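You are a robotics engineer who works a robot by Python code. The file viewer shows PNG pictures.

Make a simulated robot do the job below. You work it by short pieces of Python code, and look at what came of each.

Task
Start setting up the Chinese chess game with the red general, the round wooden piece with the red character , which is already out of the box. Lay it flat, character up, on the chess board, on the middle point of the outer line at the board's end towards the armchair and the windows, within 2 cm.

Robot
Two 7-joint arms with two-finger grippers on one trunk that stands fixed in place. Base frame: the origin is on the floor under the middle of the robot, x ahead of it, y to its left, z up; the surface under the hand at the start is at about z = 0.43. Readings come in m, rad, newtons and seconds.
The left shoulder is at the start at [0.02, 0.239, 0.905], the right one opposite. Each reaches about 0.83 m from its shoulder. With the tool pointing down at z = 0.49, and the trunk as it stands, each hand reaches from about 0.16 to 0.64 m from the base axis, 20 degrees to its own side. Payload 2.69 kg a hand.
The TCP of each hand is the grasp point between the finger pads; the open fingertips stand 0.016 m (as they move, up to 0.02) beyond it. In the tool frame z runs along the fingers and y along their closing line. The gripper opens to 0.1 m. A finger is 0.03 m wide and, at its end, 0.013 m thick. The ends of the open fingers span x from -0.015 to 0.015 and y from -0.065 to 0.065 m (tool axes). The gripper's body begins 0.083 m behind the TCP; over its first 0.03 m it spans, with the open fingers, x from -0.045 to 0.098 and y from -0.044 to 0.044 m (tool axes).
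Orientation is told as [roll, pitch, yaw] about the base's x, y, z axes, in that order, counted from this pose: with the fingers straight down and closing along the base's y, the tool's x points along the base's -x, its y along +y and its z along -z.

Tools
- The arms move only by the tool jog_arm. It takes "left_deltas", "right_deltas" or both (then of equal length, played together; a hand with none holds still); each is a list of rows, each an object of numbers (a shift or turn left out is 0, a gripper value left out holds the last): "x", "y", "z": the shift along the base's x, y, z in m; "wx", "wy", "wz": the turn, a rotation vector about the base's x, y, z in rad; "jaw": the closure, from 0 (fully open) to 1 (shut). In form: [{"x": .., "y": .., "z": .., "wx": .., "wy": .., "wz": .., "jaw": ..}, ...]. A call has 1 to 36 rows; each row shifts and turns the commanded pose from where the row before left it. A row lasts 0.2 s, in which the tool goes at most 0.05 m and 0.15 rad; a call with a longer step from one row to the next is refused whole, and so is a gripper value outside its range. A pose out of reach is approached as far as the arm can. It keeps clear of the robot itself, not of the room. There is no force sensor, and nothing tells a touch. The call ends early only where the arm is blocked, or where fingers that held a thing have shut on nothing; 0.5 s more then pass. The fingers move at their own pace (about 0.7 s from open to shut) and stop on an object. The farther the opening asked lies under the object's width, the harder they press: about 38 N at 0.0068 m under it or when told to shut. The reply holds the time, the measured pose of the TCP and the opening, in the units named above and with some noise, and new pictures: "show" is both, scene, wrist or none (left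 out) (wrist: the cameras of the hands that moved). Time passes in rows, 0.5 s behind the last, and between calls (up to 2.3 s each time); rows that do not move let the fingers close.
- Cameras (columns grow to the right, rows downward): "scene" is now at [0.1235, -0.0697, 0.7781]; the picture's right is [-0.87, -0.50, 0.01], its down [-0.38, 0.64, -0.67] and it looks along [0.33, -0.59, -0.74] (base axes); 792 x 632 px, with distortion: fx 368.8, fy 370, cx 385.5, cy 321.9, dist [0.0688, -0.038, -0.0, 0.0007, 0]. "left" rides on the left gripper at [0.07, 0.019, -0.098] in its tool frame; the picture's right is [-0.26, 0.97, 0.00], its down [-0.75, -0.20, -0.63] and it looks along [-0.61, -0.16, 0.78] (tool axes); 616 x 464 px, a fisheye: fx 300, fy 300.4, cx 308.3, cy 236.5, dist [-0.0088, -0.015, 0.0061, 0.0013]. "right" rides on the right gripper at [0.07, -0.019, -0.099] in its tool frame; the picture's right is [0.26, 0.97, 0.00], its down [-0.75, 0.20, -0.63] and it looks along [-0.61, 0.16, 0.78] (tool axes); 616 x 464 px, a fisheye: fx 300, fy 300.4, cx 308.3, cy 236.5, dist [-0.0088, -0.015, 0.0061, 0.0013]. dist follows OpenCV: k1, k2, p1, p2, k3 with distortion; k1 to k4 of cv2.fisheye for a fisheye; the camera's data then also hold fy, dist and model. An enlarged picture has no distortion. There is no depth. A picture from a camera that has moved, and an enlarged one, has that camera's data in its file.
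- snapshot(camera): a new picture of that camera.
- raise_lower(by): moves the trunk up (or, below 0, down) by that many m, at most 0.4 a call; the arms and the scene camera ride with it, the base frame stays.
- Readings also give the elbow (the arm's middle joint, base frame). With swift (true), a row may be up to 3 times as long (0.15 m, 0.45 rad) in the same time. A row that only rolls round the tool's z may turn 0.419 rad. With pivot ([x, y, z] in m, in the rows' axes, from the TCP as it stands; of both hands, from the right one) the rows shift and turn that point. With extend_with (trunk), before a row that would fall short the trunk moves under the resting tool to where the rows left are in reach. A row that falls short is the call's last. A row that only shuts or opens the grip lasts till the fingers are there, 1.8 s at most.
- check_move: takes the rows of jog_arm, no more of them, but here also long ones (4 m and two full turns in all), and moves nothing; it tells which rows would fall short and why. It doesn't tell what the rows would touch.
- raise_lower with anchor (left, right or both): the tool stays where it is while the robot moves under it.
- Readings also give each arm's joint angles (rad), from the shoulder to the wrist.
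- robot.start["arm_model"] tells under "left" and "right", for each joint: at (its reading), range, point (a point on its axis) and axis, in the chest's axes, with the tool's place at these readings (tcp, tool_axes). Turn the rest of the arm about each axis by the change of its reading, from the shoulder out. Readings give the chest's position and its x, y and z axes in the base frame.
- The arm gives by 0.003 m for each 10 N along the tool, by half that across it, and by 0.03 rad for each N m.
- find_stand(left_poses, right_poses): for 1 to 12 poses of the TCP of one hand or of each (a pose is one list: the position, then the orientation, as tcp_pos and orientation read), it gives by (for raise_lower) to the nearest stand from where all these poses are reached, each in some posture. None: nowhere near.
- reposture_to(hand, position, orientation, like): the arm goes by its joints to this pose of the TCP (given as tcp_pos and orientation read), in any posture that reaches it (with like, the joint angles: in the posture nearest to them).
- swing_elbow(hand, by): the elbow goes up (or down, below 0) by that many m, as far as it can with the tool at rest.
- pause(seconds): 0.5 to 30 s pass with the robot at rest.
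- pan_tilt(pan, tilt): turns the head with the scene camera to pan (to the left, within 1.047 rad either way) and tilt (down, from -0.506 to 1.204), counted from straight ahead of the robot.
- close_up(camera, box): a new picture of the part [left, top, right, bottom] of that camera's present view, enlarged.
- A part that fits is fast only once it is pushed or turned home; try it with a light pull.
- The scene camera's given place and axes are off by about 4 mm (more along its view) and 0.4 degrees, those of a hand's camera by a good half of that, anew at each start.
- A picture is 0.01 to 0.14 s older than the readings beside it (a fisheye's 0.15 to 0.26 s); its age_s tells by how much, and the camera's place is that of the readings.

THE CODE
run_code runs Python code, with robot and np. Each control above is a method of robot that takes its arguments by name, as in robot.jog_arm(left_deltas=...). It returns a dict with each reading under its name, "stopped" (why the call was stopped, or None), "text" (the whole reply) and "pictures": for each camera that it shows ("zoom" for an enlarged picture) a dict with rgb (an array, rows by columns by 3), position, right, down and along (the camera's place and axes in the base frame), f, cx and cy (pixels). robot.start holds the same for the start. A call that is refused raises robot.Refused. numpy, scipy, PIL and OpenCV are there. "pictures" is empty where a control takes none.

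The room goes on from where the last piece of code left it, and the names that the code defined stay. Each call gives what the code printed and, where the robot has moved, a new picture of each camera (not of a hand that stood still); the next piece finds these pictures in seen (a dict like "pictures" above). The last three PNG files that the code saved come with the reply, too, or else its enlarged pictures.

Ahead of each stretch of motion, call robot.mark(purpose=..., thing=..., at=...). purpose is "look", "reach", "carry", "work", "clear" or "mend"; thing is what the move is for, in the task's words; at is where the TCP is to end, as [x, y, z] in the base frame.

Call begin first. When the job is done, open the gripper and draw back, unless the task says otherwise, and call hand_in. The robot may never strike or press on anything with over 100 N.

Request:
begin()

```text
The code runs in /workdir/runs/start0.
clock: 0.0
left_tcp_pos: [0.4306, 0.0111, 0.6363]
left_orientation: [0.0, 0.002, 0.001]
left_grip_width: 0.1
left_joint angles: [1.925, 0.122, 0.956, 1.67, 1.906, 1.0, -1.799]
left_elbow: [0.3309, 0.2538, 0.9994]
right_tcp_pos: [0.4147, -0.351, 0.6441]
right_orientation: [0.002, 0.001, -0.001]
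right_grip_width: 0.1
right_joint angles: [2.407, 0.291, -0.141, 1.941, -0.272, -0.426, -0.054]
right_elbow: [0.249, -0.3364, 1.1124]
trunk travel left (down, up): [-0.132, 0.558]
chest position: [0.0149, -0.0002, 0.9043]
chest axes: [[0.9998, 0.0002, -0.0173], [-0.0002, 1.0, 0.0], [0.0173, 0.0, 0.9999]]
head pan, tilt: [-1.051, 0.822]
at 0 s; pictures: scene, right, left
```

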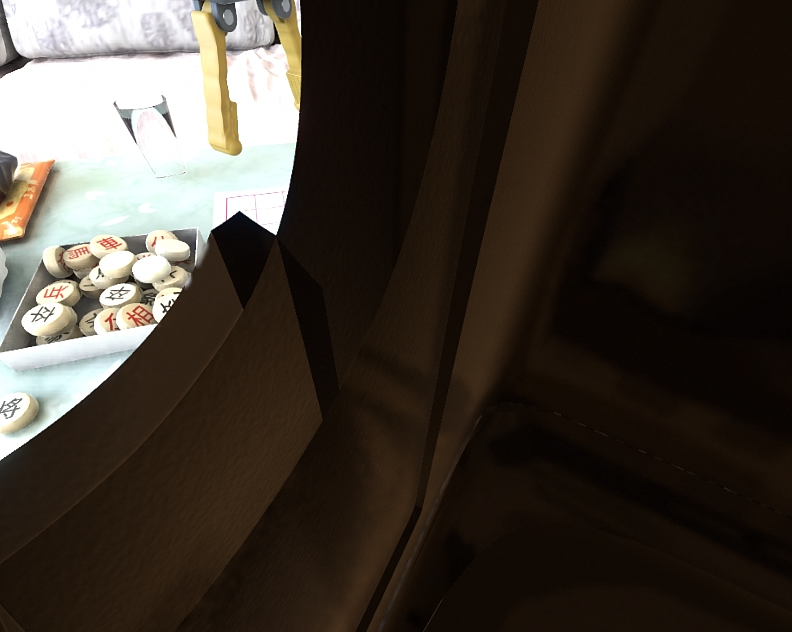

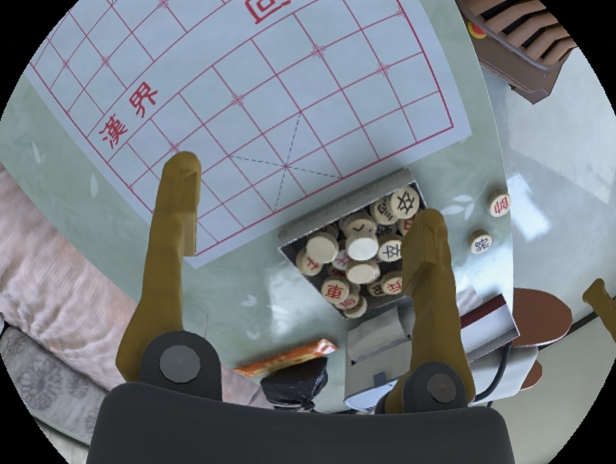

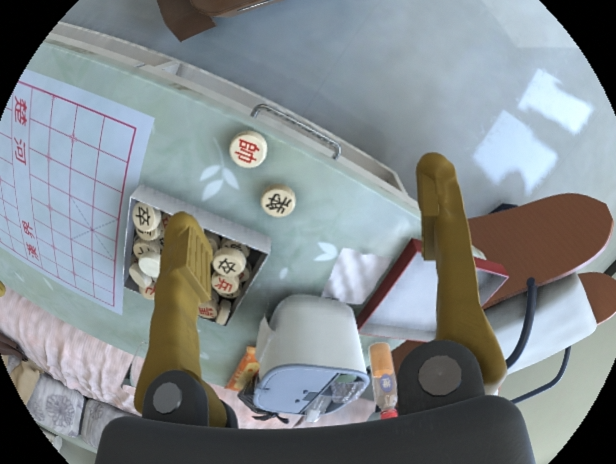

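```python
import json
s=robot.start
print(s.keys())
for k,v in s['pictures'].items():
    print(k,{a:(b if a!='rgb' else b.shape) for a,b in v.items()})
print(s['arm_model'])
from PIL import Image
for k in ['left','right']:
    im=Image.fromarray(s['pictures'][k]['rgb']); im.resize((im.width*2,im.height*2),Image.LANCZOS).save(k+'0.png')
```

```text
dict_keys(['stopped', 'text', 'clock', 'left_tcp_pos', 'left_orientation', 'left_grip_width', 'left_joint angles', 'left_elbow', 'right_tcp_pos', 'right_orientation', 'right_grip_width', 'right_joint angles', 'right_elbow', 'trunk travel left (down, up)', 'chest position', 'chest axes', 'head pan, tilt', 'pictures', 'arm_model'])
scene {'position': array([ 0.1235, -0.0697,  0.7781]), 'right': array([-0.8672, -0.4978,  0.015 ]), 'down': array([-0.3764,  0.6355, -0.6742]), 'along': array([ 0.3261, -0.5903, -0.7384]), 'f': 368.8, 'cx': 385.5, 'cy': 321.9, 'fy': 370.0, 'dist': array([ 0.0688, -0.038 , -0.    ,  0.0007,  0.    ]), 'model': 'radial', 'age_s': 0.054, 'rgb': (632, 792, 3)}
right {'position': array([ 0.3445, -0.3717,  0.744 ]), 'right': array([-0.2566,  0.9665,  0.0012]), 'down': array([0.7518, 0.1989, 0.6287]), 'along': array([ 0.6075,  0.1623, -0.7776]), 'f': 300.0, 'cx': 308.3, 'cy': 236.5, 'fy': 300.4, 'dist': array([-0.0088, -0.015 ,  0.0061,  0.0013]), 'model': 'fisheye', 'age_s': 0.222, 'rgb': (464, 616, 3)}
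left {'position': array([0.3615, 0.0295, 0.7364]), 'right': array([2.569e-01, 9.664e-01, 2.000e-04]), 'down': array([ 0.7509, -0.1997,  0.6295]), 'along': array([ 0.6085, -0.1614, -0.777 ]), 'f': 300.0, 'cx': 308.3, 'cy': 236.5, 'fy': 300.4, 'dist': array([-0.0088, -0.015 ,  0.0061,  0.0013]), 'model': 'fisheye', 'age_s': 0.237, 'rgb': (464, 616, 3)}
{'left': {'at': [1.9251, 0.12235, 0.95696, 1.67028, 1.9066, 0.99938, -1.79909], 'range': [[-1.15192, 2.96706], [-0.40143, 2.56563], [-2.56563, 2.56563], [0.03491, 2.51327], [-2.86234, 2.86234], [-2.00713, 2.00713], [-3.00197, 3.00197]], 'point': [[0.0043, 0.1698, 0.0005], [0.0043, 0.2389, 0.0005], [0.0938, 0.2507, 0.0353], [0.3114, 0.2542, 0.1018], [0.3594, 0.1774, 0.0601], [0.4017, 0.0116, -0.0478], [0.4035, 0.0115, -0.1028]], 'axis': [[0.0, -1.0, 0.0], [-0.3631, 0.0, 0.9318], [-0.9248, -0.1221, -0.3604], [0.2313, 0.5716, -0.7873], [-0.2088, 0.8195, 0.5336], [0.9733, 0.2271, 0.0322], [-0.0332, 0.0006, 0.9994]], 'slides': [False, False, False, False, False, False, False], 'tcp': [0.4085, 0.0114, -0.2527], 'tool_axes': [[-0.9994, -0.0008, -0.0332], [-0.0008, 1.0, -0.0006], [0.0332, -0.0006, -0.9994]]}, 'right': {'at': [2.40751, 0.29217, -0.14085, 1.94168, -0.27262, -0.42603, -0.05358], 'range': [[-1.15192, 2.96706], [-0.40143, 2.56563], [-2.56563, 2.56563], [0.03491, 2.51327], [-2.86234, 2.86234], [-2.00713, 2.00713], [-3.00197, 3.00197]], 'point': [[0.0043, -0.1697, 0.0005], [0.0043, -0.2388, 0.0005], [0.0652, -0.2666, 0.0703], [0.2284, -0.3356, 0.2131], [0.2957, -0.347, 0.1404], [0.3853, -0.3512, -0.041], [0.3872, -0.3511, -0.096]], 'axis': [[0.0, -1.0, 0.0], [0.754, 0.0, -0.6569], [0.6291, -0.2879, 0.7221], [0.2932, 0.9482, 0.1227], [0.443, -0.021, -0.8963], [-0.0543, -0.9985, -0.0034], [0.0336, 0.0016, -0.9994]], 'slides':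 [False, False, False, False, False, False, False], 'tcp': [0.3922, -0.3509, -0.2459], 'tool_axes': [[-0.9994, 0.0007, -0.0336], [0.0007, 1.0, 0.0016], [0.0336, 0.0016, -0.9994]]}}
at 0 s; pictures: left0.png, right0.png
```

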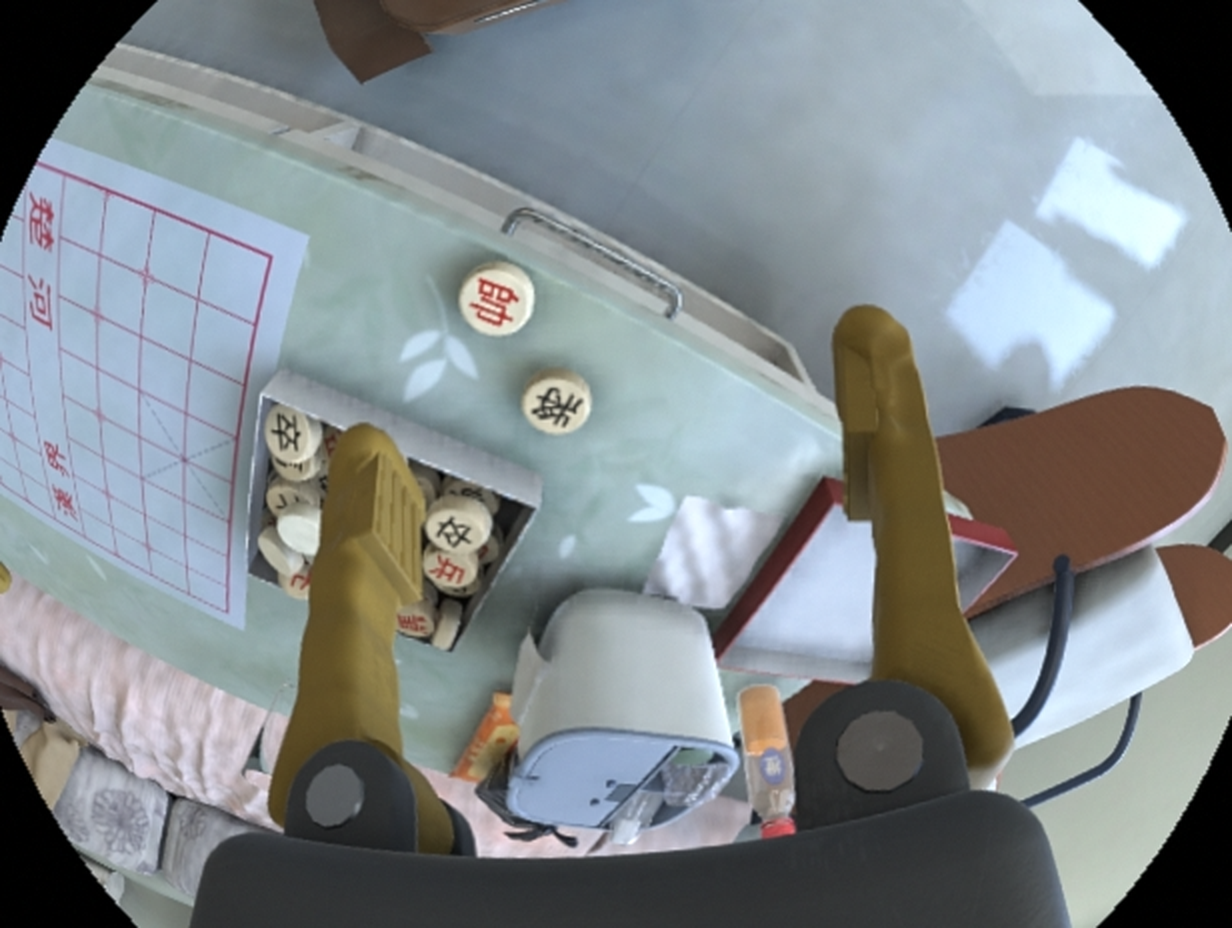

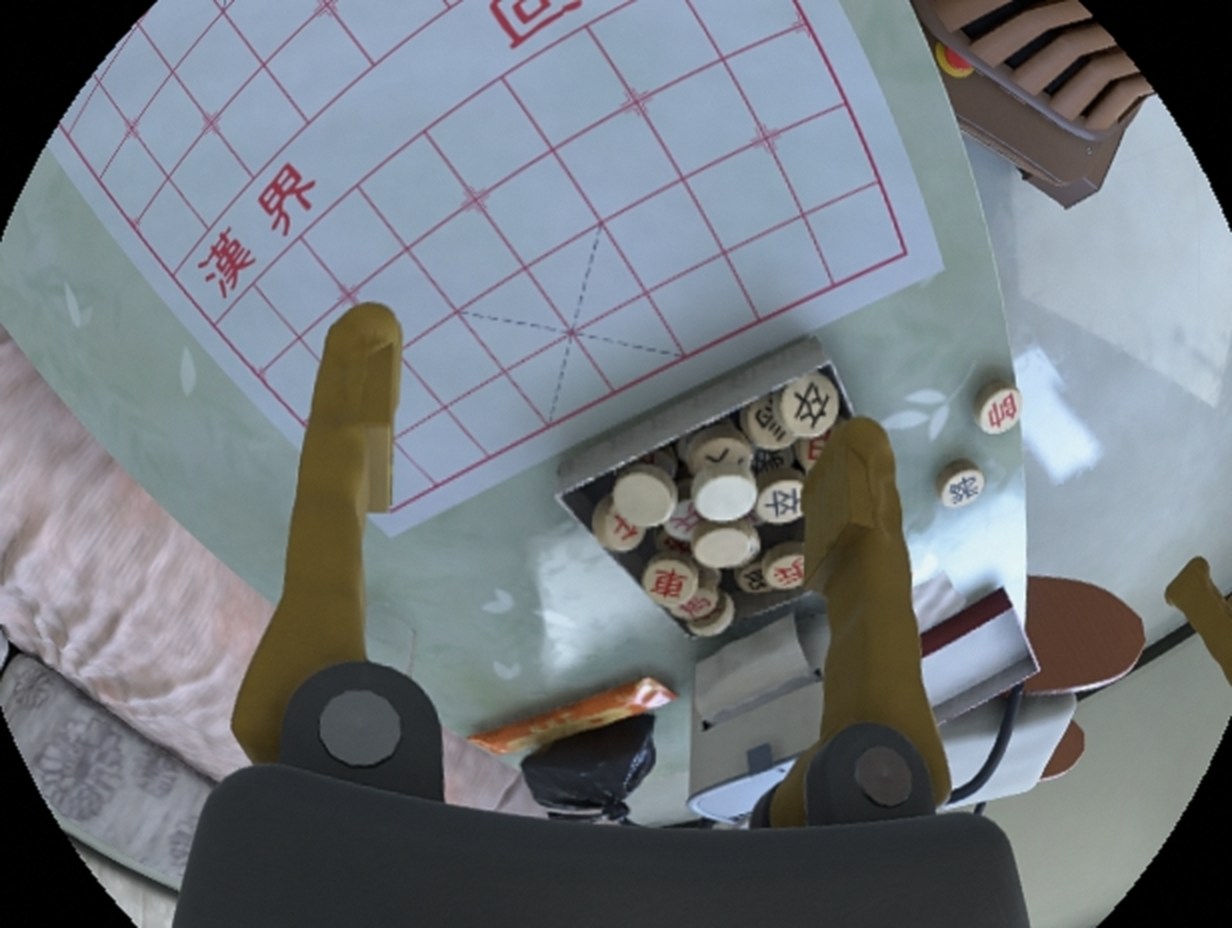

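```python
import cv2
def ray(c,u,v):
    f=c['f'];fy=c.get('fy',f)
    K=np.array([[f,0,c['cx']],[0,fy,c['cy']],[0,0,1.]])
    p=np.array([[[u,v]]],float)
    m=c.get('model')
    if m=='fisheye':
        xd=(u-c['cx'])/f; yd=(v-c['cy'])/fy
        td=np.hypot(xd,yd); t=td; k=c['dist']
        for i in range(30):
            t=t-(t*(1+k[0]*t**2+k[1]*t**4+k[2]*t**6+k[3]*t**8)-td)/(1+3*k[0]*t**2+5*k[1]*t**4+7*k[2]*t**6+9*k[3]*t**8)
        s_=np.sin(t)/max(td,1e-9)
        d=np.array([xd*s_,yd*s_,np.cos(t)])
    elif m=='radial':
        q=cv2.undistortPoints(p,K,np.array(c['dist'],float))[0,0]; d=np.array([q[0],q[1],1])
    else:
        d=np.array([(u-c['cx'])/f,(v-c['cy'])/fy,1])
    d=d[0]*np.array(c['right'])+d[1]*np.array(c['down'])+d[2]*np.array(c['along'])
    return np.array(c['position']),d/np.linalg.norm(d)
def onz(c,u,v,z):
    o,d=ray(c,u,v); return o+d*(z-o[2])/d[2]
def tri(rs):
    A=np.zeros((3,3));b=np.zeros(3)
    for o,d in rs:
        M=np.eye(3)-np.outer(d,d);A+=M;b+=M@o
    p=np.linalg.solve(A,b)
    return p,[round(float(np.linalg.norm(np.cross(p-o,d))),4) for o,d in rs]
def proj(c,P):
    q=np.array(P)-np.array(c['position'])
    x,y,z=q@c['right'],q@c['down'],q@c['along']
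    f=c['f'];fy=c.get('fy',f);m=c.get('model')
    if m=='fisheye':
        r=np.hypot(x,y);t=np.arctan2(r,z);k=c['dist']
        td=t*(1+k[0]*t**2+k[1]*t**4+k[2]*t**6+k[3]*t**8)
        return np.stack([c['cx']+f*td*x/r,c['cy']+fy*td*y/r],-1)
    x=x/z;y=y/z
    if m=='radial':
        k1,k2,p1,p2,k3=c['dist'];r2=x*x+y*y;g=1+k1*r2+k2*r2**2+k3*r2**3
        x,y=x*g+2*p1*x*y+p2*(r2+2*x*x),y*g+p1*(r2+2*y*y)+2*p2*x*y
    return np.stack([c['cx']+f*x,c['cy']+fy*y],-1)
np.set_printoptions(precision=4,suppress=True)
L0,R0,S0=[s['pictures'][k] for k in ['left','right','scene']]
print('general',tri([ray(L0,495/2,301/2),ray(R0,1001/2,409/2)]))
print('black',tri([ray(L0,556/2,405/2),ray(R0,962/2,488/2),ray(S0,11,409)]))
print('corner near',tri([ray(L0,271/2,256/2),ray(R0,905/2,253/2)]))
print('corner far',tri([ray(L0,228/2,612/2),ray(R0,388/2,512/2)]))
print('palace',tri([ray(L0,184/2,459/2),ray(R0,572/2,333/2)]))
for n,(u,v) in dict(mid=(614,391),c=(905,253),pal=(572,333),p2=(527,269),p3=(475,199),river=(426,131),river2=(375,65),farL=(65,130)).items():
    print(n,onz(R0,u/2,v/2,0.43))
def topdown(c,z,x0,x1,y0,y1,res=0.001):
    xs=np.arange(x1,x0,-res);ys=np.arange(y1,y0,-res)
    X,Y=np.meshgrid(xs,ys,indexing='ij')
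    P=np.stack([X,Y,np.full_like(X,z)],-1)
    uv=proj(c,P).astype(np.float32)
    return cv2.remap(c['rgb'],uv[...,0],uv[...,1],cv2.INTER_CUBIC)
Image.fromarray(topdown(R0,0.43,-0.1,0.9,-0.9,0.3)).save('tdR.png')
Image.fromarray(topdown(L0,0.43,-0.1,0.9,-0.9,0.3)).save('tdL.png')
```

```text
general (array([ 0.46  , -0.0639,  0.441 ]), [0.0022, 0.0022])
black (array([ 0.531 , -0.0523,  0.4414]), [0.0027, 0.0022, 0.0005])
corner near (array([ 0.3908, -0.187 ,  0.4302]), [0.0014, 0.0014])
corner far (array([ 0.6727, -0.4628,  0.4303]), [0.0021, 0.0021])
palace (array([ 0.4969, -0.3577,  0.4323]), [0.0016, 0.0016])
mid [ 0.5282 -0.3242  0.43  ]
c [ 0.3894 -0.187   0.43  ]
pal [ 0.4962 -0.3576  0.43  ]
p2 [ 0.4635 -0.3906  0.43  ]
p3 [ 0.4295 -0.426   0.43  ]
river [ 0.3964 -0.459   0.43  ]
river2 [ 0.3632 -0.4938  0.43  ]
farL [ 0.4    -0.7371  0.43  ]
at 0 s; pictures: tdR.png, tdL.png
```

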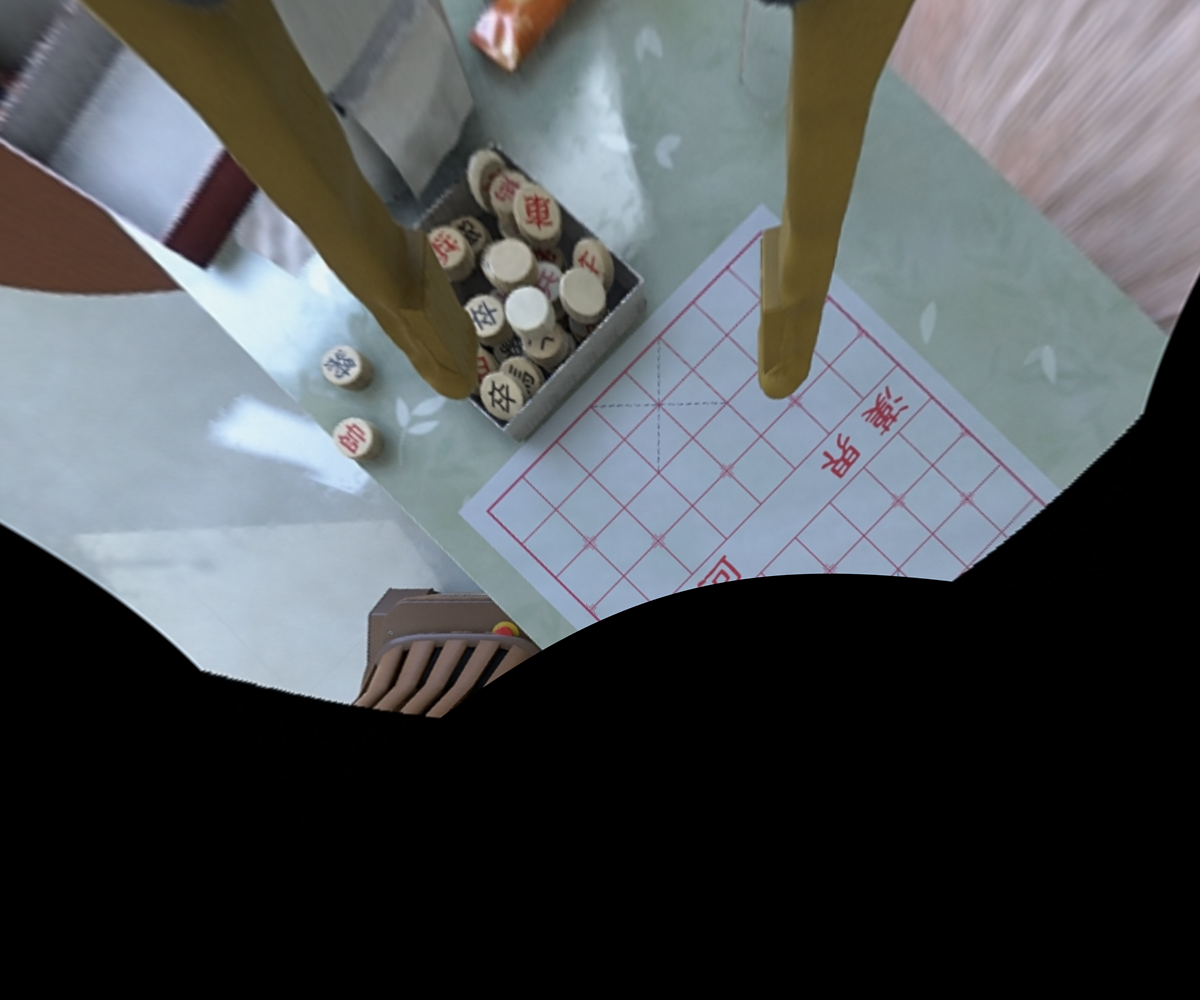

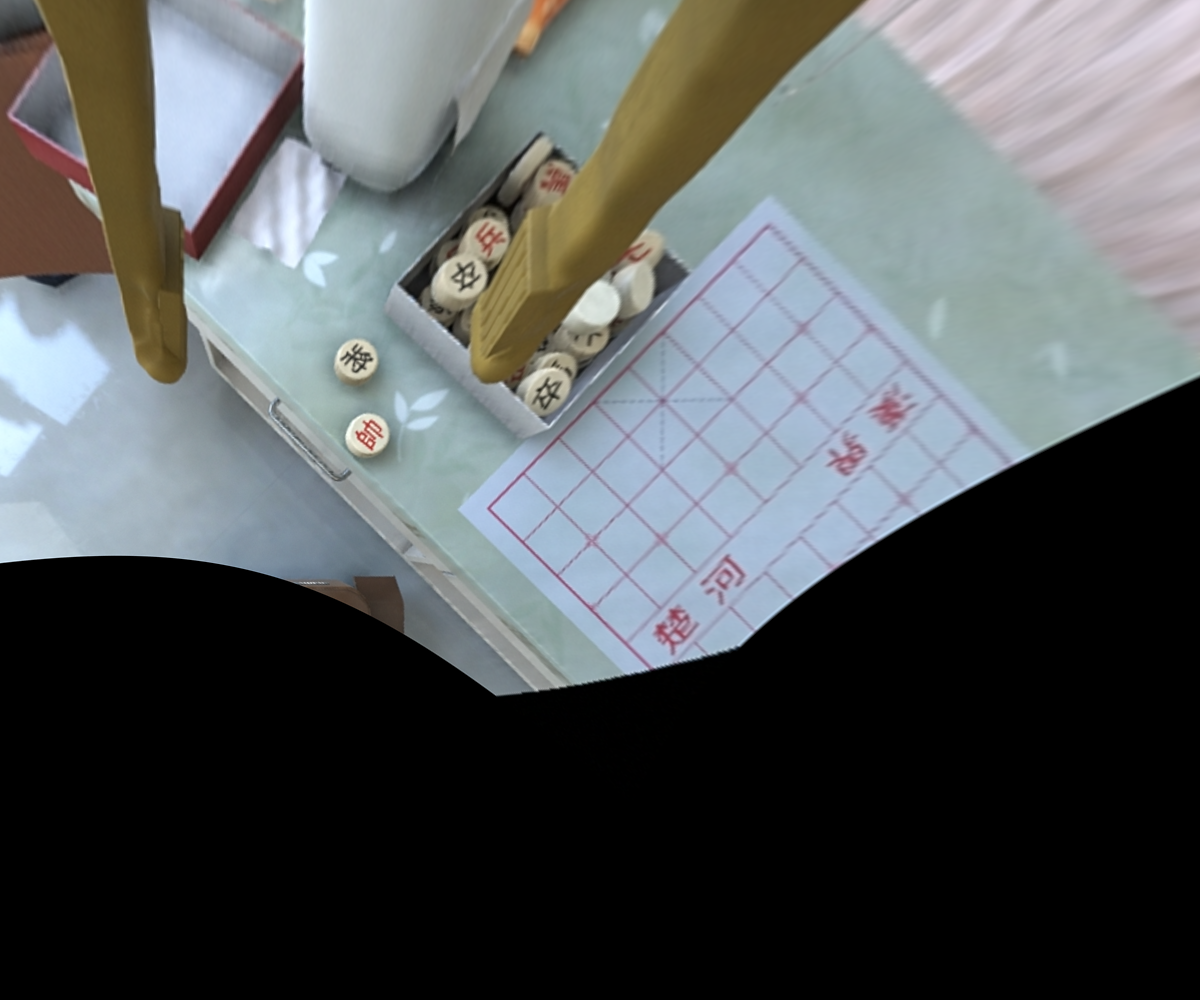

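```python
robot.mark(purpose="look",thing="the armchair and the windows, and the red general",at=list(s['right_tcp_pos']))
r=robot.pan_tilt(pan=0.0,tilt=0.4)
print(r['text'])
S1=r['pictures']['scene']
```

```text
clock: 1.7
left_tcp_pos: [0.4307, 0.0113, 0.6364]
left_orientation: [0.0, 0.004, -0.001]
left_grip_width: 0.1
left_joint angles: [1.925, 0.124, 0.958, 1.669, 1.909, 1.0, -1.801]
left_elbow: [0.3261, 0.2532, 1.0026]
right_tcp_pos: [0.4147, -0.3505, 0.6443]
right_orientation: [0.002, 0.001, -0.001]
right_grip_width: 0.1
right_joint angles: [2.409, 0.291, -0.14, 1.941, -0.272, -0.428, -0.052]
right_elbow: [0.2497, -0.3328, 1.1119]
trunk travel left (down, up): [-0.132, 0.558]
chest position: [0.0149, -0.0002, 0.9043]
chest axes: [[0.9998, 0.0002, -0.0173], [-0.0002, 1.0, 0.0], [0.0173, 0.0, 0.9998]]
head pan, tilt: [-0.002, 0.401]
at 2 s; pictures: scene
```

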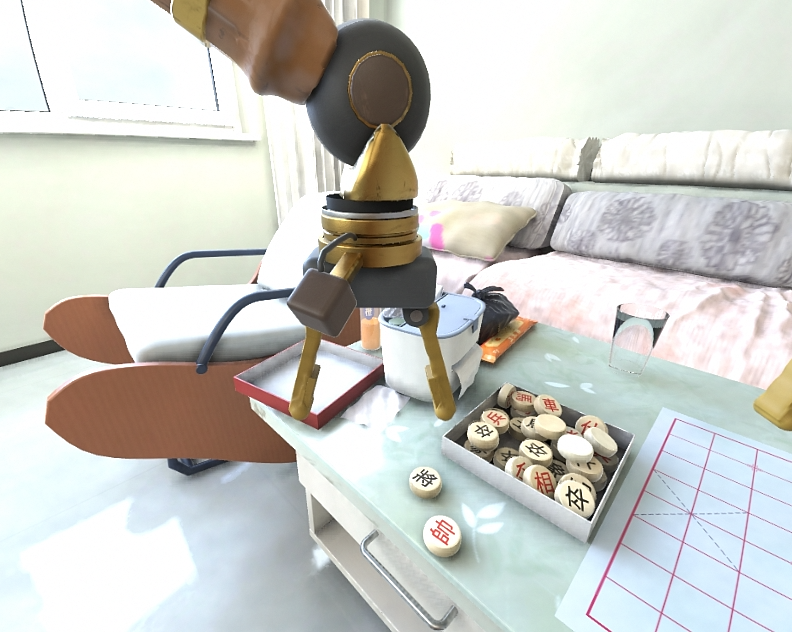

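```python
print({a:b for a,b in S1.items() if a!='rgb'})
z1=robot.close_up(camera='scene',box=[375,455,507,575])['pictures']['zoom']
z2=robot.close_up(camera='scene',box=[545,410,745,570])['pictures']['zoom']
z3=robot.close_up(camera='left',box=[198,110,300,190])['pictures']['zoom']
for n,z in [('z1',z1),('z2',z2),('z3',z3)]:
    Image.fromarray(z['rgb']).save(n+'.png'); print(n,{a:(b if a!='rgb' else b.shape) for a,b in z.items()})
```

```text
{'position': array([ 0.1779, -0.0001,  0.8143]), 'right': array([-0.0013, -1.    ,  0.    ]), 'down': array([-0.4064,  0.0005, -0.9137]), 'along': array([ 0.9137, -0.0012, -0.4064]), 'f': 368.8, 'cx': 385.5, 'cy': 321.9, 'fy': 370.0, 'dist': array([ 0.0688, -0.038 , -0.    ,  0.0007,  0.    ]), 'model': 'radial', 'age_s': 0.028}
z1 {'position': array([ 0.1779, -0.0001,  0.8143]), 'right': array([-0.0013, -1.    ,  0.    ]), 'down': array([-0.4064,  0.0005, -0.9137]), 'along': array([ 0.9137, -0.0012, -0.4064]), 'f': 2013.8, 'cx': 97.6, 'cy': -714.1, 'age_s': 0.028, 'rgb': (632, 792, 3)}
z2 {'position': array([ 0.1779, -0.0001,  0.8143]), 'right': array([-0.0013, -1.    ,  0.    ]), 'down': array([-0.4064,  0.0005, -0.9137]), 'along': array([ 0.9137, -0.0012, -0.4064]), 'f': 1494.3, 'cx': -627.3, 'cy': -344.7, 'age_s': 0.028, 'rgb': (632, 792, 3)}
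z3 {'position': array([0.3618, 0.0298, 0.7367]), 'right': array([ 0.2571,  0.9664, -0.0003]), 'down': array([ 0.7519, -0.1998,  0.6283]), 'along': array([ 0.6071, -0.1617, -0.778 ]), 'f': 1597.7, 'cx': 660.1, 'cy': 810.7, 'age_s': 0.244, 'rgb': (616, 616, 3)}
at 2 s; pictures: z1.png, z2.png, z3.png
```

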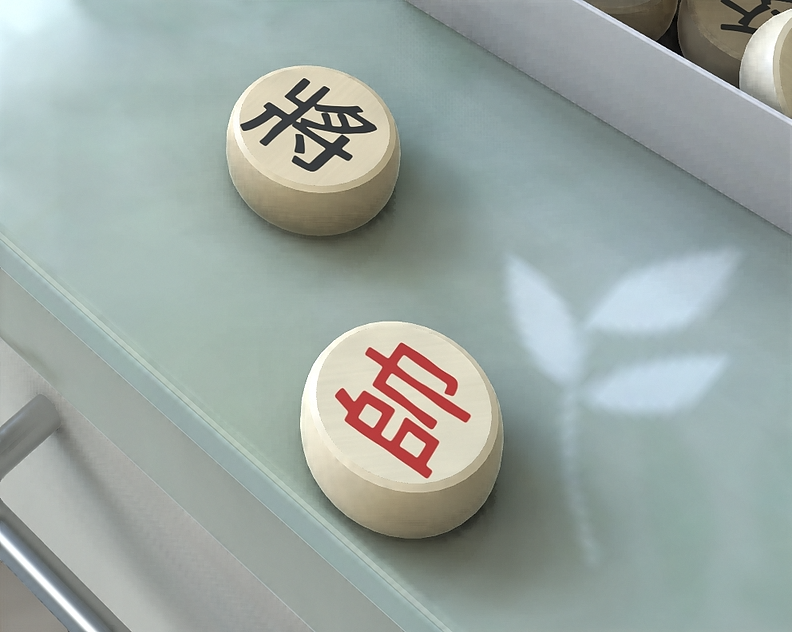

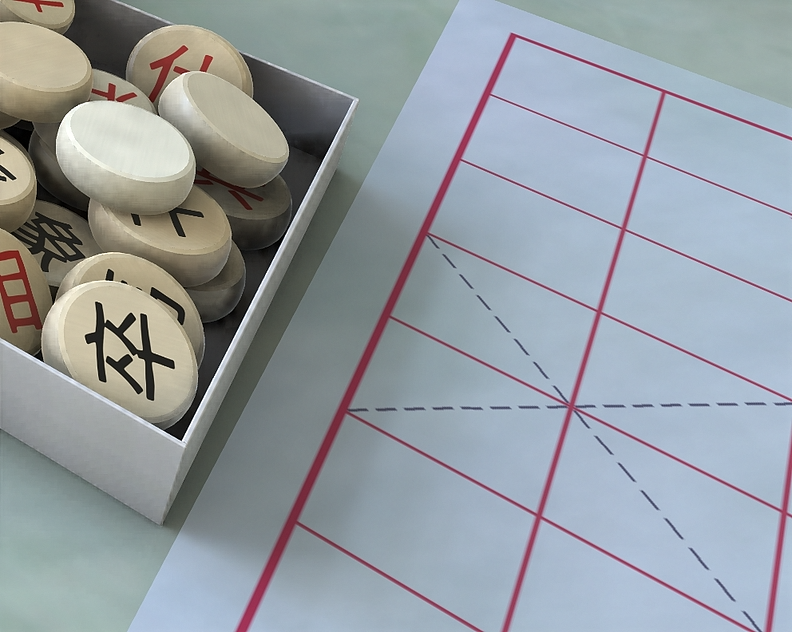

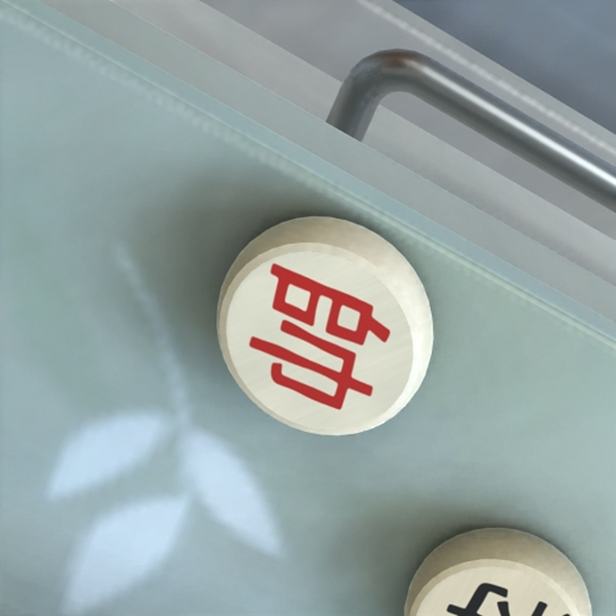

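```python
z4=robot.close_up(camera='right',box=[450,170,540,265])['pictures']['zoom']
z5=robot.close_up(camera='right',box=[250,130,430,270])['pictures']['zoom']
z6=robot.close_up(camera='left',box=[60,160,180,300])['pictures']['zoom']
for n,z in [('z4',z4),('z5',z5),('z6',z6)]:
    Image.fromarray(z['rgb']).save(n+'.png'); print(n,{a:(b if a!='rgb' else b.shape) for a,b in z.items()})
```

```text
z4 {'position': array([ 0.3446, -0.3714,  0.7442]), 'right': array([-0.2564,  0.9666,  0.002 ]), 'down': array([0.7526, 0.1983, 0.628 ]), 'along': array([ 0.6066,  0.1626, -0.7782]), 'f': 1232.1, 'cx': -632.7, 'cy': 411.6, 'age_s': 0.229, 'rgb': (616, 616, 3)}
z5 {'position': array([ 0.3446, -0.3714,  0.7442]), 'right': array([-0.2564,  0.9666,  0.002 ]), 'down': array([0.7526, 0.1983, 0.628 ]), 'along': array([ 0.6066,  0.1626, -0.7782]), 'f': 936.1, 'cx': 192.6, 'cy': 437.1, 'age_s': 0.229, 'rgb': (616, 616, 3)}
z6 {'position': array([0.3618, 0.0298, 0.7367]), 'right': array([ 0.2571,  0.9664, -0.0003]), 'down': array([ 0.7519, -0.1998,  0.6283]), 'along': array([ 0.6071, -0.1617, -0.778 ]), 'f': 890.7, 'cx': 1022.9, 'cy': 336.1, 'age_s': 0.244, 'rgb': (616, 616, 3)}
at 2 s; pictures: z4.png, z5.png, z6.png
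```

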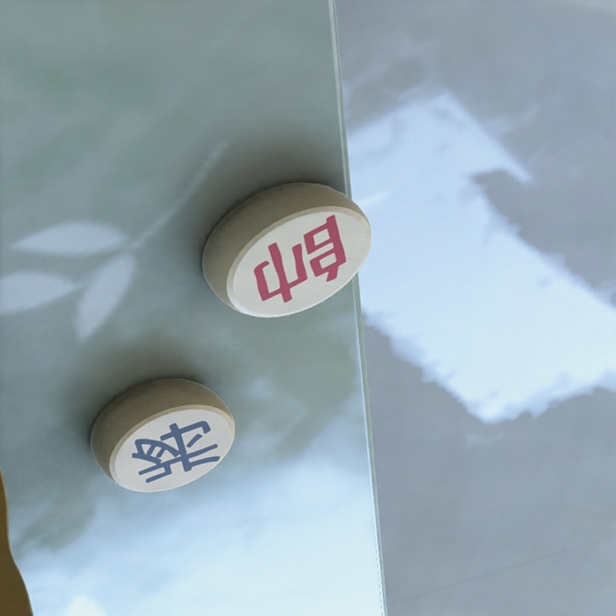

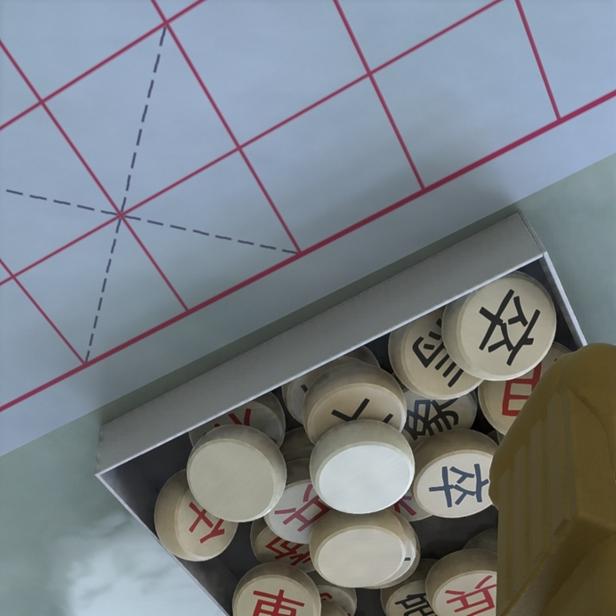

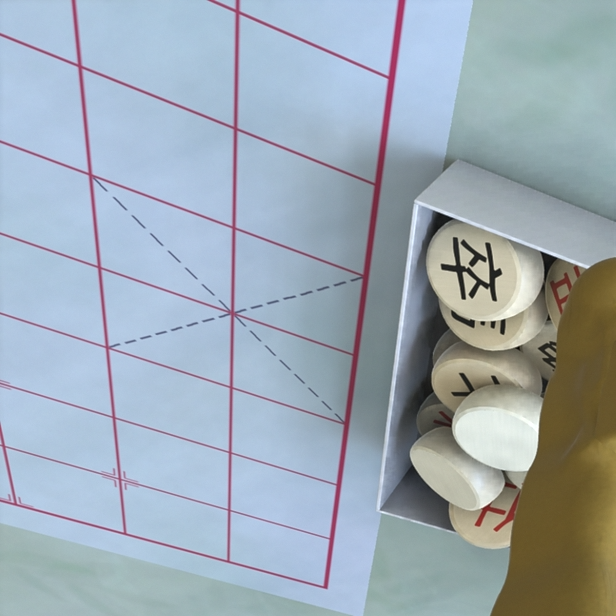

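```python
print('mid',tri([ray(z2,388,317),ray(z5,189,312),ray(z6,356,355)]))
print('pal',tri([ray(z2,571,406),ray(z5,121,214),ray(z6,233,313)]))
print('palA',tri([ray(z2,344,410),ray(z5,301,254),ray(z6,366,277)]))
print('palB',tri([ray(z2,426,233),ray(z5,86,364),ray(z6,347,424)]))
print('boxtop near',tri([ray(z2,184,444),ray(z5,547,253),ray(z6,416,201)]))
print('boxbot near',tri([ray(z2,164,524),ray(z5,520,211),ray(z6,458,160)]))
print('boxtop far',tri([ray(z2,357,99),ray(z5,96,475),ray(z6,379,512)]))
print('char bottom tip',tri([ray(z1,368,351),ray(z3,372,391),ray(z4,287,301)]))
print('char corner',tri([ray(z1,429,476),ray(z3,273,265),ray(z4,334,215)]))
print('char tip2',tri([ray(z1,469,418),ray(z3,251,341),ray(z4,272,245)]))
print('char tip3',tri([ray(z1,338,393),ray(z3,388,336),ray(z4,333,279)]))
for n,z,uv in [('z1',z1,(403,403)),('z3',z3,(319,339)),('z4',z4,(300,263))]:
    print(n,onz(z,*uv,0.449))
for n,z,uv in [('z2',z2,(388,317)),('z5',z5,(189,312)),('z6',z6,(356,355))]:
    print(n,onz(z,*uv,0.43))
ims=[topdown(z,0.449,0.42,0.50,-0.105,-0.025,0.0002) for z in (z1,z3,z4)]
Image.fromarray(np.hstack(ims)).save('pc.png')
```

```text
mid (array([ 0.53 , -0.324,  0.43 ]), [0.0036, 0.001, 0.004])
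pal (array([ 0.4965, -0.3581,  0.4301]), [0.0032, 0.001, 0.0039])
palA (array([ 0.4953, -0.2898,  0.4299]), [0.0031, 0.001, 0.0038])
palB (array([ 0.5646, -0.3582,  0.4304]), [0.0035, 0.0013, 0.0044])
boxtop near (array([ 0.4591, -0.2178,  0.4606]), [0.0025, 0.0009, 0.0032])
boxbot near (array([ 0.459 , -0.2187,  0.4294]), [0.0026, 0.0011, 0.0034])
boxtop far (array([ 0.5958, -0.3454,  0.4611]), [0.0034, 0.0015, 0.0046])
char bottom tip (array([ 0.4721, -0.0574,  0.4422]), [0.0017, 0.0031, 0.0015])
char corner (array([ 0.4442, -0.0659,  0.4428]), [0.0017, 0.003, 0.0015])
char tip2 (array([ 0.4567, -0.0758,  0.4427]), [0.0018, 0.003, 0.0013])
char tip3 (array([ 0.4623, -0.0502,  0.4425]), [0.0017, 0.0032, 0.0016])
z1 [ 0.4531 -0.0611  0.449 ]
z3 [ 0.4604 -0.0625  0.449 ]
z4 [ 0.456 -0.07   0.449]
z2 [ 0.5252 -0.3225  0.43  ]
z5 [ 0.5294 -0.3232  0.43  ]
z6 [ 0.5345 -0.3271  0.43  ]
at 2 s; pictures: pc.png
```

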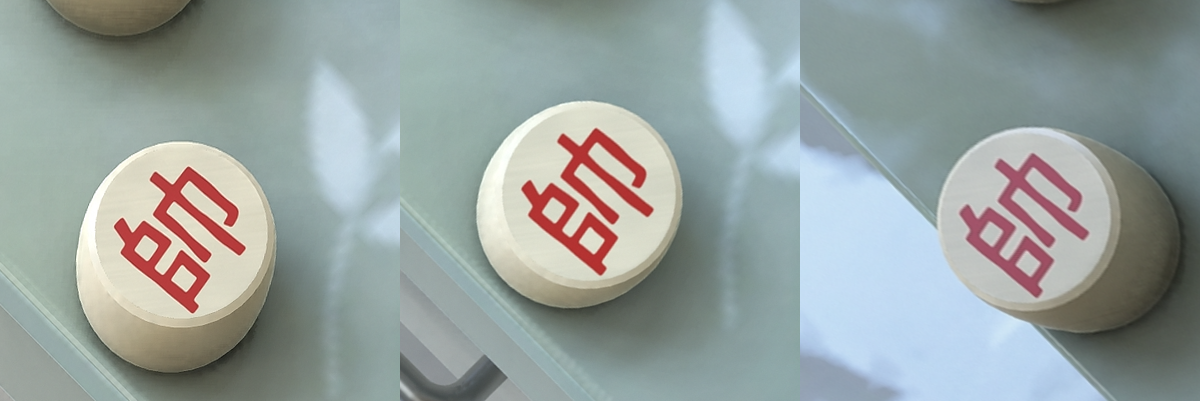

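```python
def prof(n):
    t=np.linspace(0,1,n+1); return 3*t**2-2*t**3
def rows_from(P,yaw=None,jaw=None):
    out=[]
    for i in range(1,len(P)):
        d=P[i]-P[i-1]; r_={'x':float(d[0]),'y':float(d[1]),'z':float(d[2])}
        if yaw is not None: r_['wz']=float(yaw[i]-yaw[i-1])
        if jaw is not None: r_['jaw']=float(jaw[i])
        out.append(r_)
    return out
pR=np.array(r['right_tcp_pos']);pL=np.array(r['left_tcp_pos'])
hover=np.array([0.458,-0.063,0.515])
n=11;u=prof(n)
# curved: stay high over the box, come down at the end
c1=np.array([0.452,-0.10,0.62])
PR=((1-u)**2)[:,None]*pR+(2*u*(1-u))[:,None]*c1+(u**2)[:,None]*hover
# even spacing along the curve
tt=np.linspace(0,1,400);C=((1-tt)**2)[:,None]*pR+(2*tt*(1-tt))[:,None]*c1+(tt**2)[:,None]*hover
def resample(C,u):
    sl=np.r_[0,np.cumsum(np.linalg.norm(np.diff(C,axis=0),axis=1))]
    return np.stack([np.interp(u*sl[-1],sl,C[:,k]) for k in range(3)],1)
PR=resample(C,u)
rowsR=rows_from(PR,u*np.pi/4,u*0.25)
uL=np.r_[prof(8),1,1,1]
rowsL=rows_from(pL+uL[:,None]*np.array([-0.01,0.16,0.0]))
print(np.linalg.norm(np.diff(PR,axis=0),axis=1))
ext=[{'z':-0.065},{'z':0.09},{'x':0.072,'y':-0.261},{'z':-0.09}]
print(robot.check_move(right_deltas=rowsR+ext,left_deltas=rowsL+[{'x':0}]*4)['text'])
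print('left only:',robot.check_move(left_deltas=[{'x':0.027,'y':-0.074,'z':-0.186,'wz':0.785},{'z':0.09},{'x':0.072,'y':-0.261},{'z':-0.09}])['text'])
print('leaf',tri([ray(z1,742,249),ray(z3,60,614),]),tri([ray(z1,509,256),ray(z3,282,556),ray(z4,82,340)]),tri([ray(z1,729,356),ray(z3,46,498),ray(z4,11,247)]))
z7=robot.close_up(camera='scene',box=[270,290,480,440])['pictures']['zoom']
z8=robot.close_up(camera='right',box=[110,130,490,400])['pictures']['zoom']
```

```text
[0.0078 0.0213 0.0318 0.0393 0.0438 0.0453 0.0438 0.0392 0.0317 0.0213
 0.0078]
every row is in reach
left only: left hand would fall short: row 3, 4 (row 3: the arm would meet the robot's body; short by 0.212 m and 0.0 rad; no clear posture reaches the last pose from here; with extend_with the robot looks for a place from which the rows are in reach)
leaf (array([ 0.5135, -0.1511,  0.4231]), [0.0023, 0.0023]) (array([ 0.5077, -0.0946,  0.4281]), [0.0019, 0.0037, 0.0019]) (array([ 0.4819, -0.137 ,  0.429 ]), [0.0023, 0.0032, 0.0011])
at 2 s; pictures: scene, 012_zoom.png, 013_zoom.png
```

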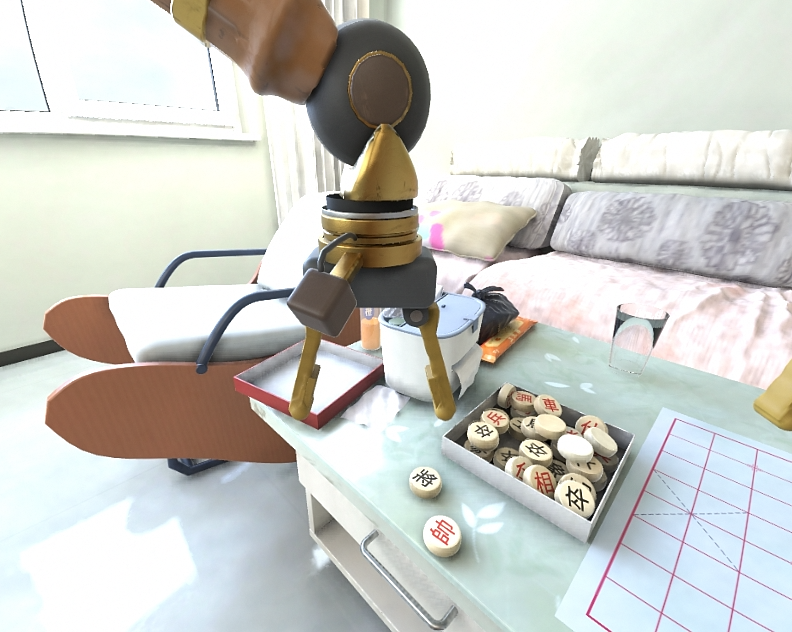

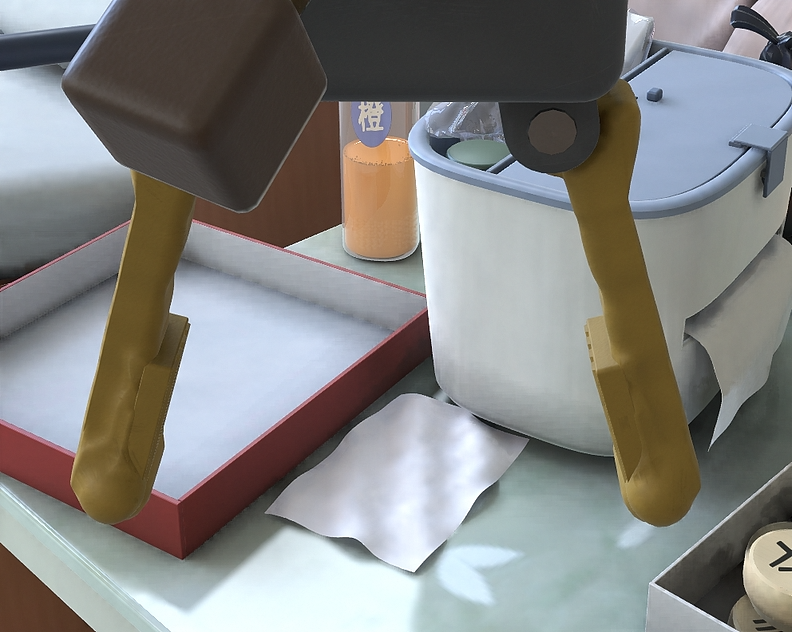

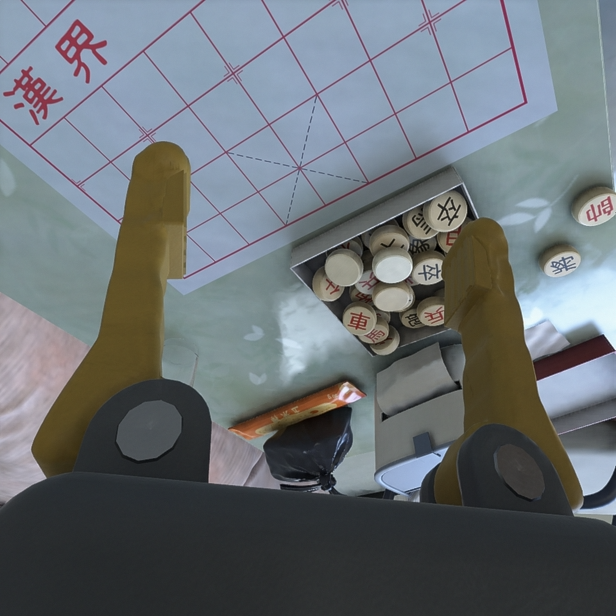

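```python
robot.mark(purpose="reach",thing="the red general",at=[0.458,-0.063,0.45])
r=robot.jog_arm(right_deltas=rowsR,left_deltas=rowsL,show='both')
print(r['text'])
R2=r['pictures']['right'];S2=r['pictures']['scene']
```

```text
clock: 5.3
left_tcp_pos: [0.4178, 0.1717, 0.6375]
left_orientation: [-0.002, 0.004, -0.001]
left_grip_width: 0.1
left_joint angles: [2.032, 0.56, 0.801, 1.965, 1.766, 0.965, -1.944]
left_elbow: [0.2827, 0.3929, 1.0111]
right_tcp_pos: [0.4568, -0.0627, 0.5151]
right_orientation: [0.004, 0.001, 0.782]
right_grip_width: 0.0757
right_joint angles: [1.932, -0.267, 0.25, 1.51, -0.356, -0.421, -0.124]
right_elbow: [0.3175, -0.1476, 0.9832]
left joints allow a turn about the tool's z of: [1.047, -5.585]
right joints allow a turn about the tool's z of: [0.524, -3.316]
trunk travel left (down, up): [-0.132, 0.558]
chest position: [0.0148, -0.0001, 0.9044]
chest axes: [[0.9999, 0.0002, -0.0172], [-0.0002, 1.0, -0.0001], [0.0172, 0.0001, 0.9999]]
head pan, tilt: [-0.002, 0.401]
at 5 s; pictures: scene, right, left
```

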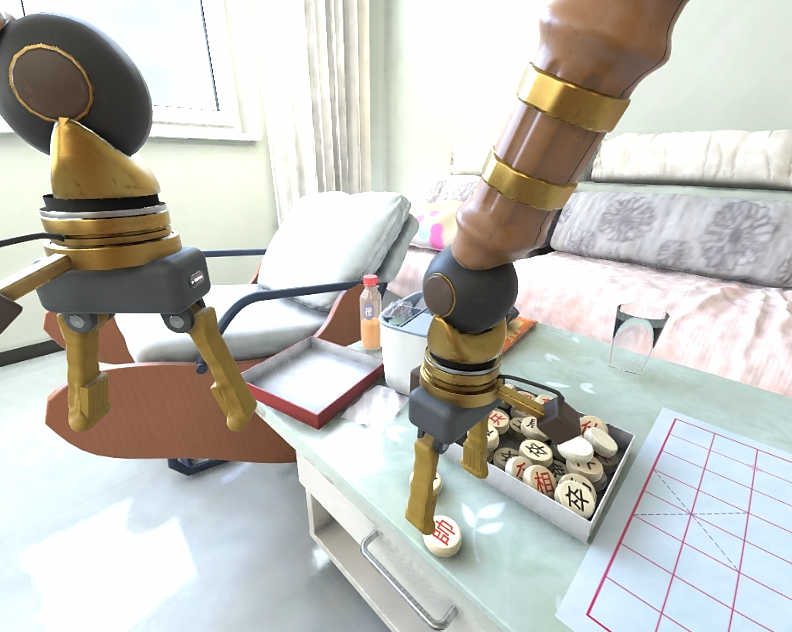

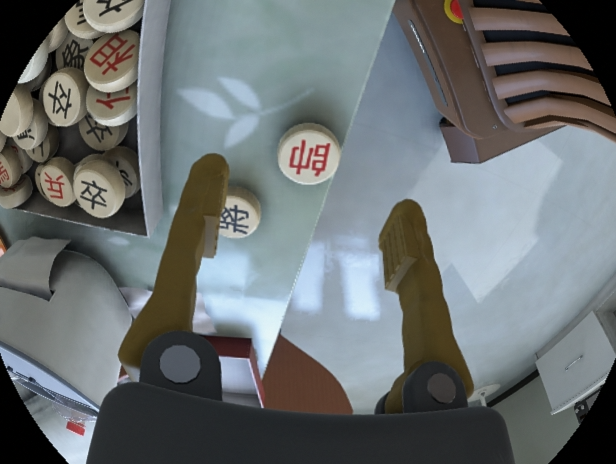

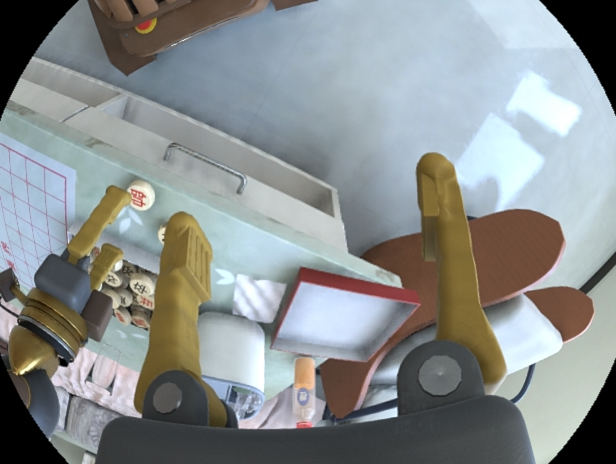

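```python
q=robot.close_up(camera='right',box=[170,55,360,245]);y1=q['pictures']['zoom']
y2=robot.close_up(camera='left',box=[70,160,180,280])['pictures']['zoom']
y3=robot.close_up(camera='scene',box=[375,440,525,570])['pictures']['zoom']
for n,z in [('y1',y1),('y2',y2),('y3',y3)]:
    Image.fromarray(z['rgb']).save(n+'.png'); print(n,{a:(b if a!='rgb' else b.shape) for a,b in z.items()})
print(q['text'])
```

```text
y1 {'position': array([ 0.4199, -0.1274,  0.6149]), 'right': array([-0.8646,  0.5023,  0.0049]), 'down': array([0.3925, 0.6694, 0.6308]), 'along': array([ 0.3136,  0.5472, -0.776 ]), 'f': 773.7, 'cx': 456.3, 'cy': 592.3, 'age_s': 0.22, 'rgb': (616, 616, 3)}
y2 {'position': array([0.3485, 0.191 , 0.7368]), 'right': array([ 0.2579,  0.9662, -0.0015]), 'down': array([ 0.752 , -0.1997,  0.6281]), 'along': array([ 0.6065, -0.1631, -0.7781]), 'f': 1005.7, 'cx': 1075.9, 'cy': 384.4, 'age_s': 0.235, 'rgb': (616, 616, 3)}
y3 {'position': array([ 0.1778, -0.    ,  0.8144]), 'right': array([-0.0012, -1.    ,  0.0001]), 'down': array([-0.4063,  0.0004, -0.9137]), 'along': array([ 0.9137, -0.0011, -0.4063]), 'f': 1853.7, 'cx': 76.8, 'cy': -583.0, 'age_s': 0.052, 'rgb': (632, 792, 3)}
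2.58 times; it has an f, cx and cy of its own
at 5 s; pictures: y1.png, y2.png, y3.png
```

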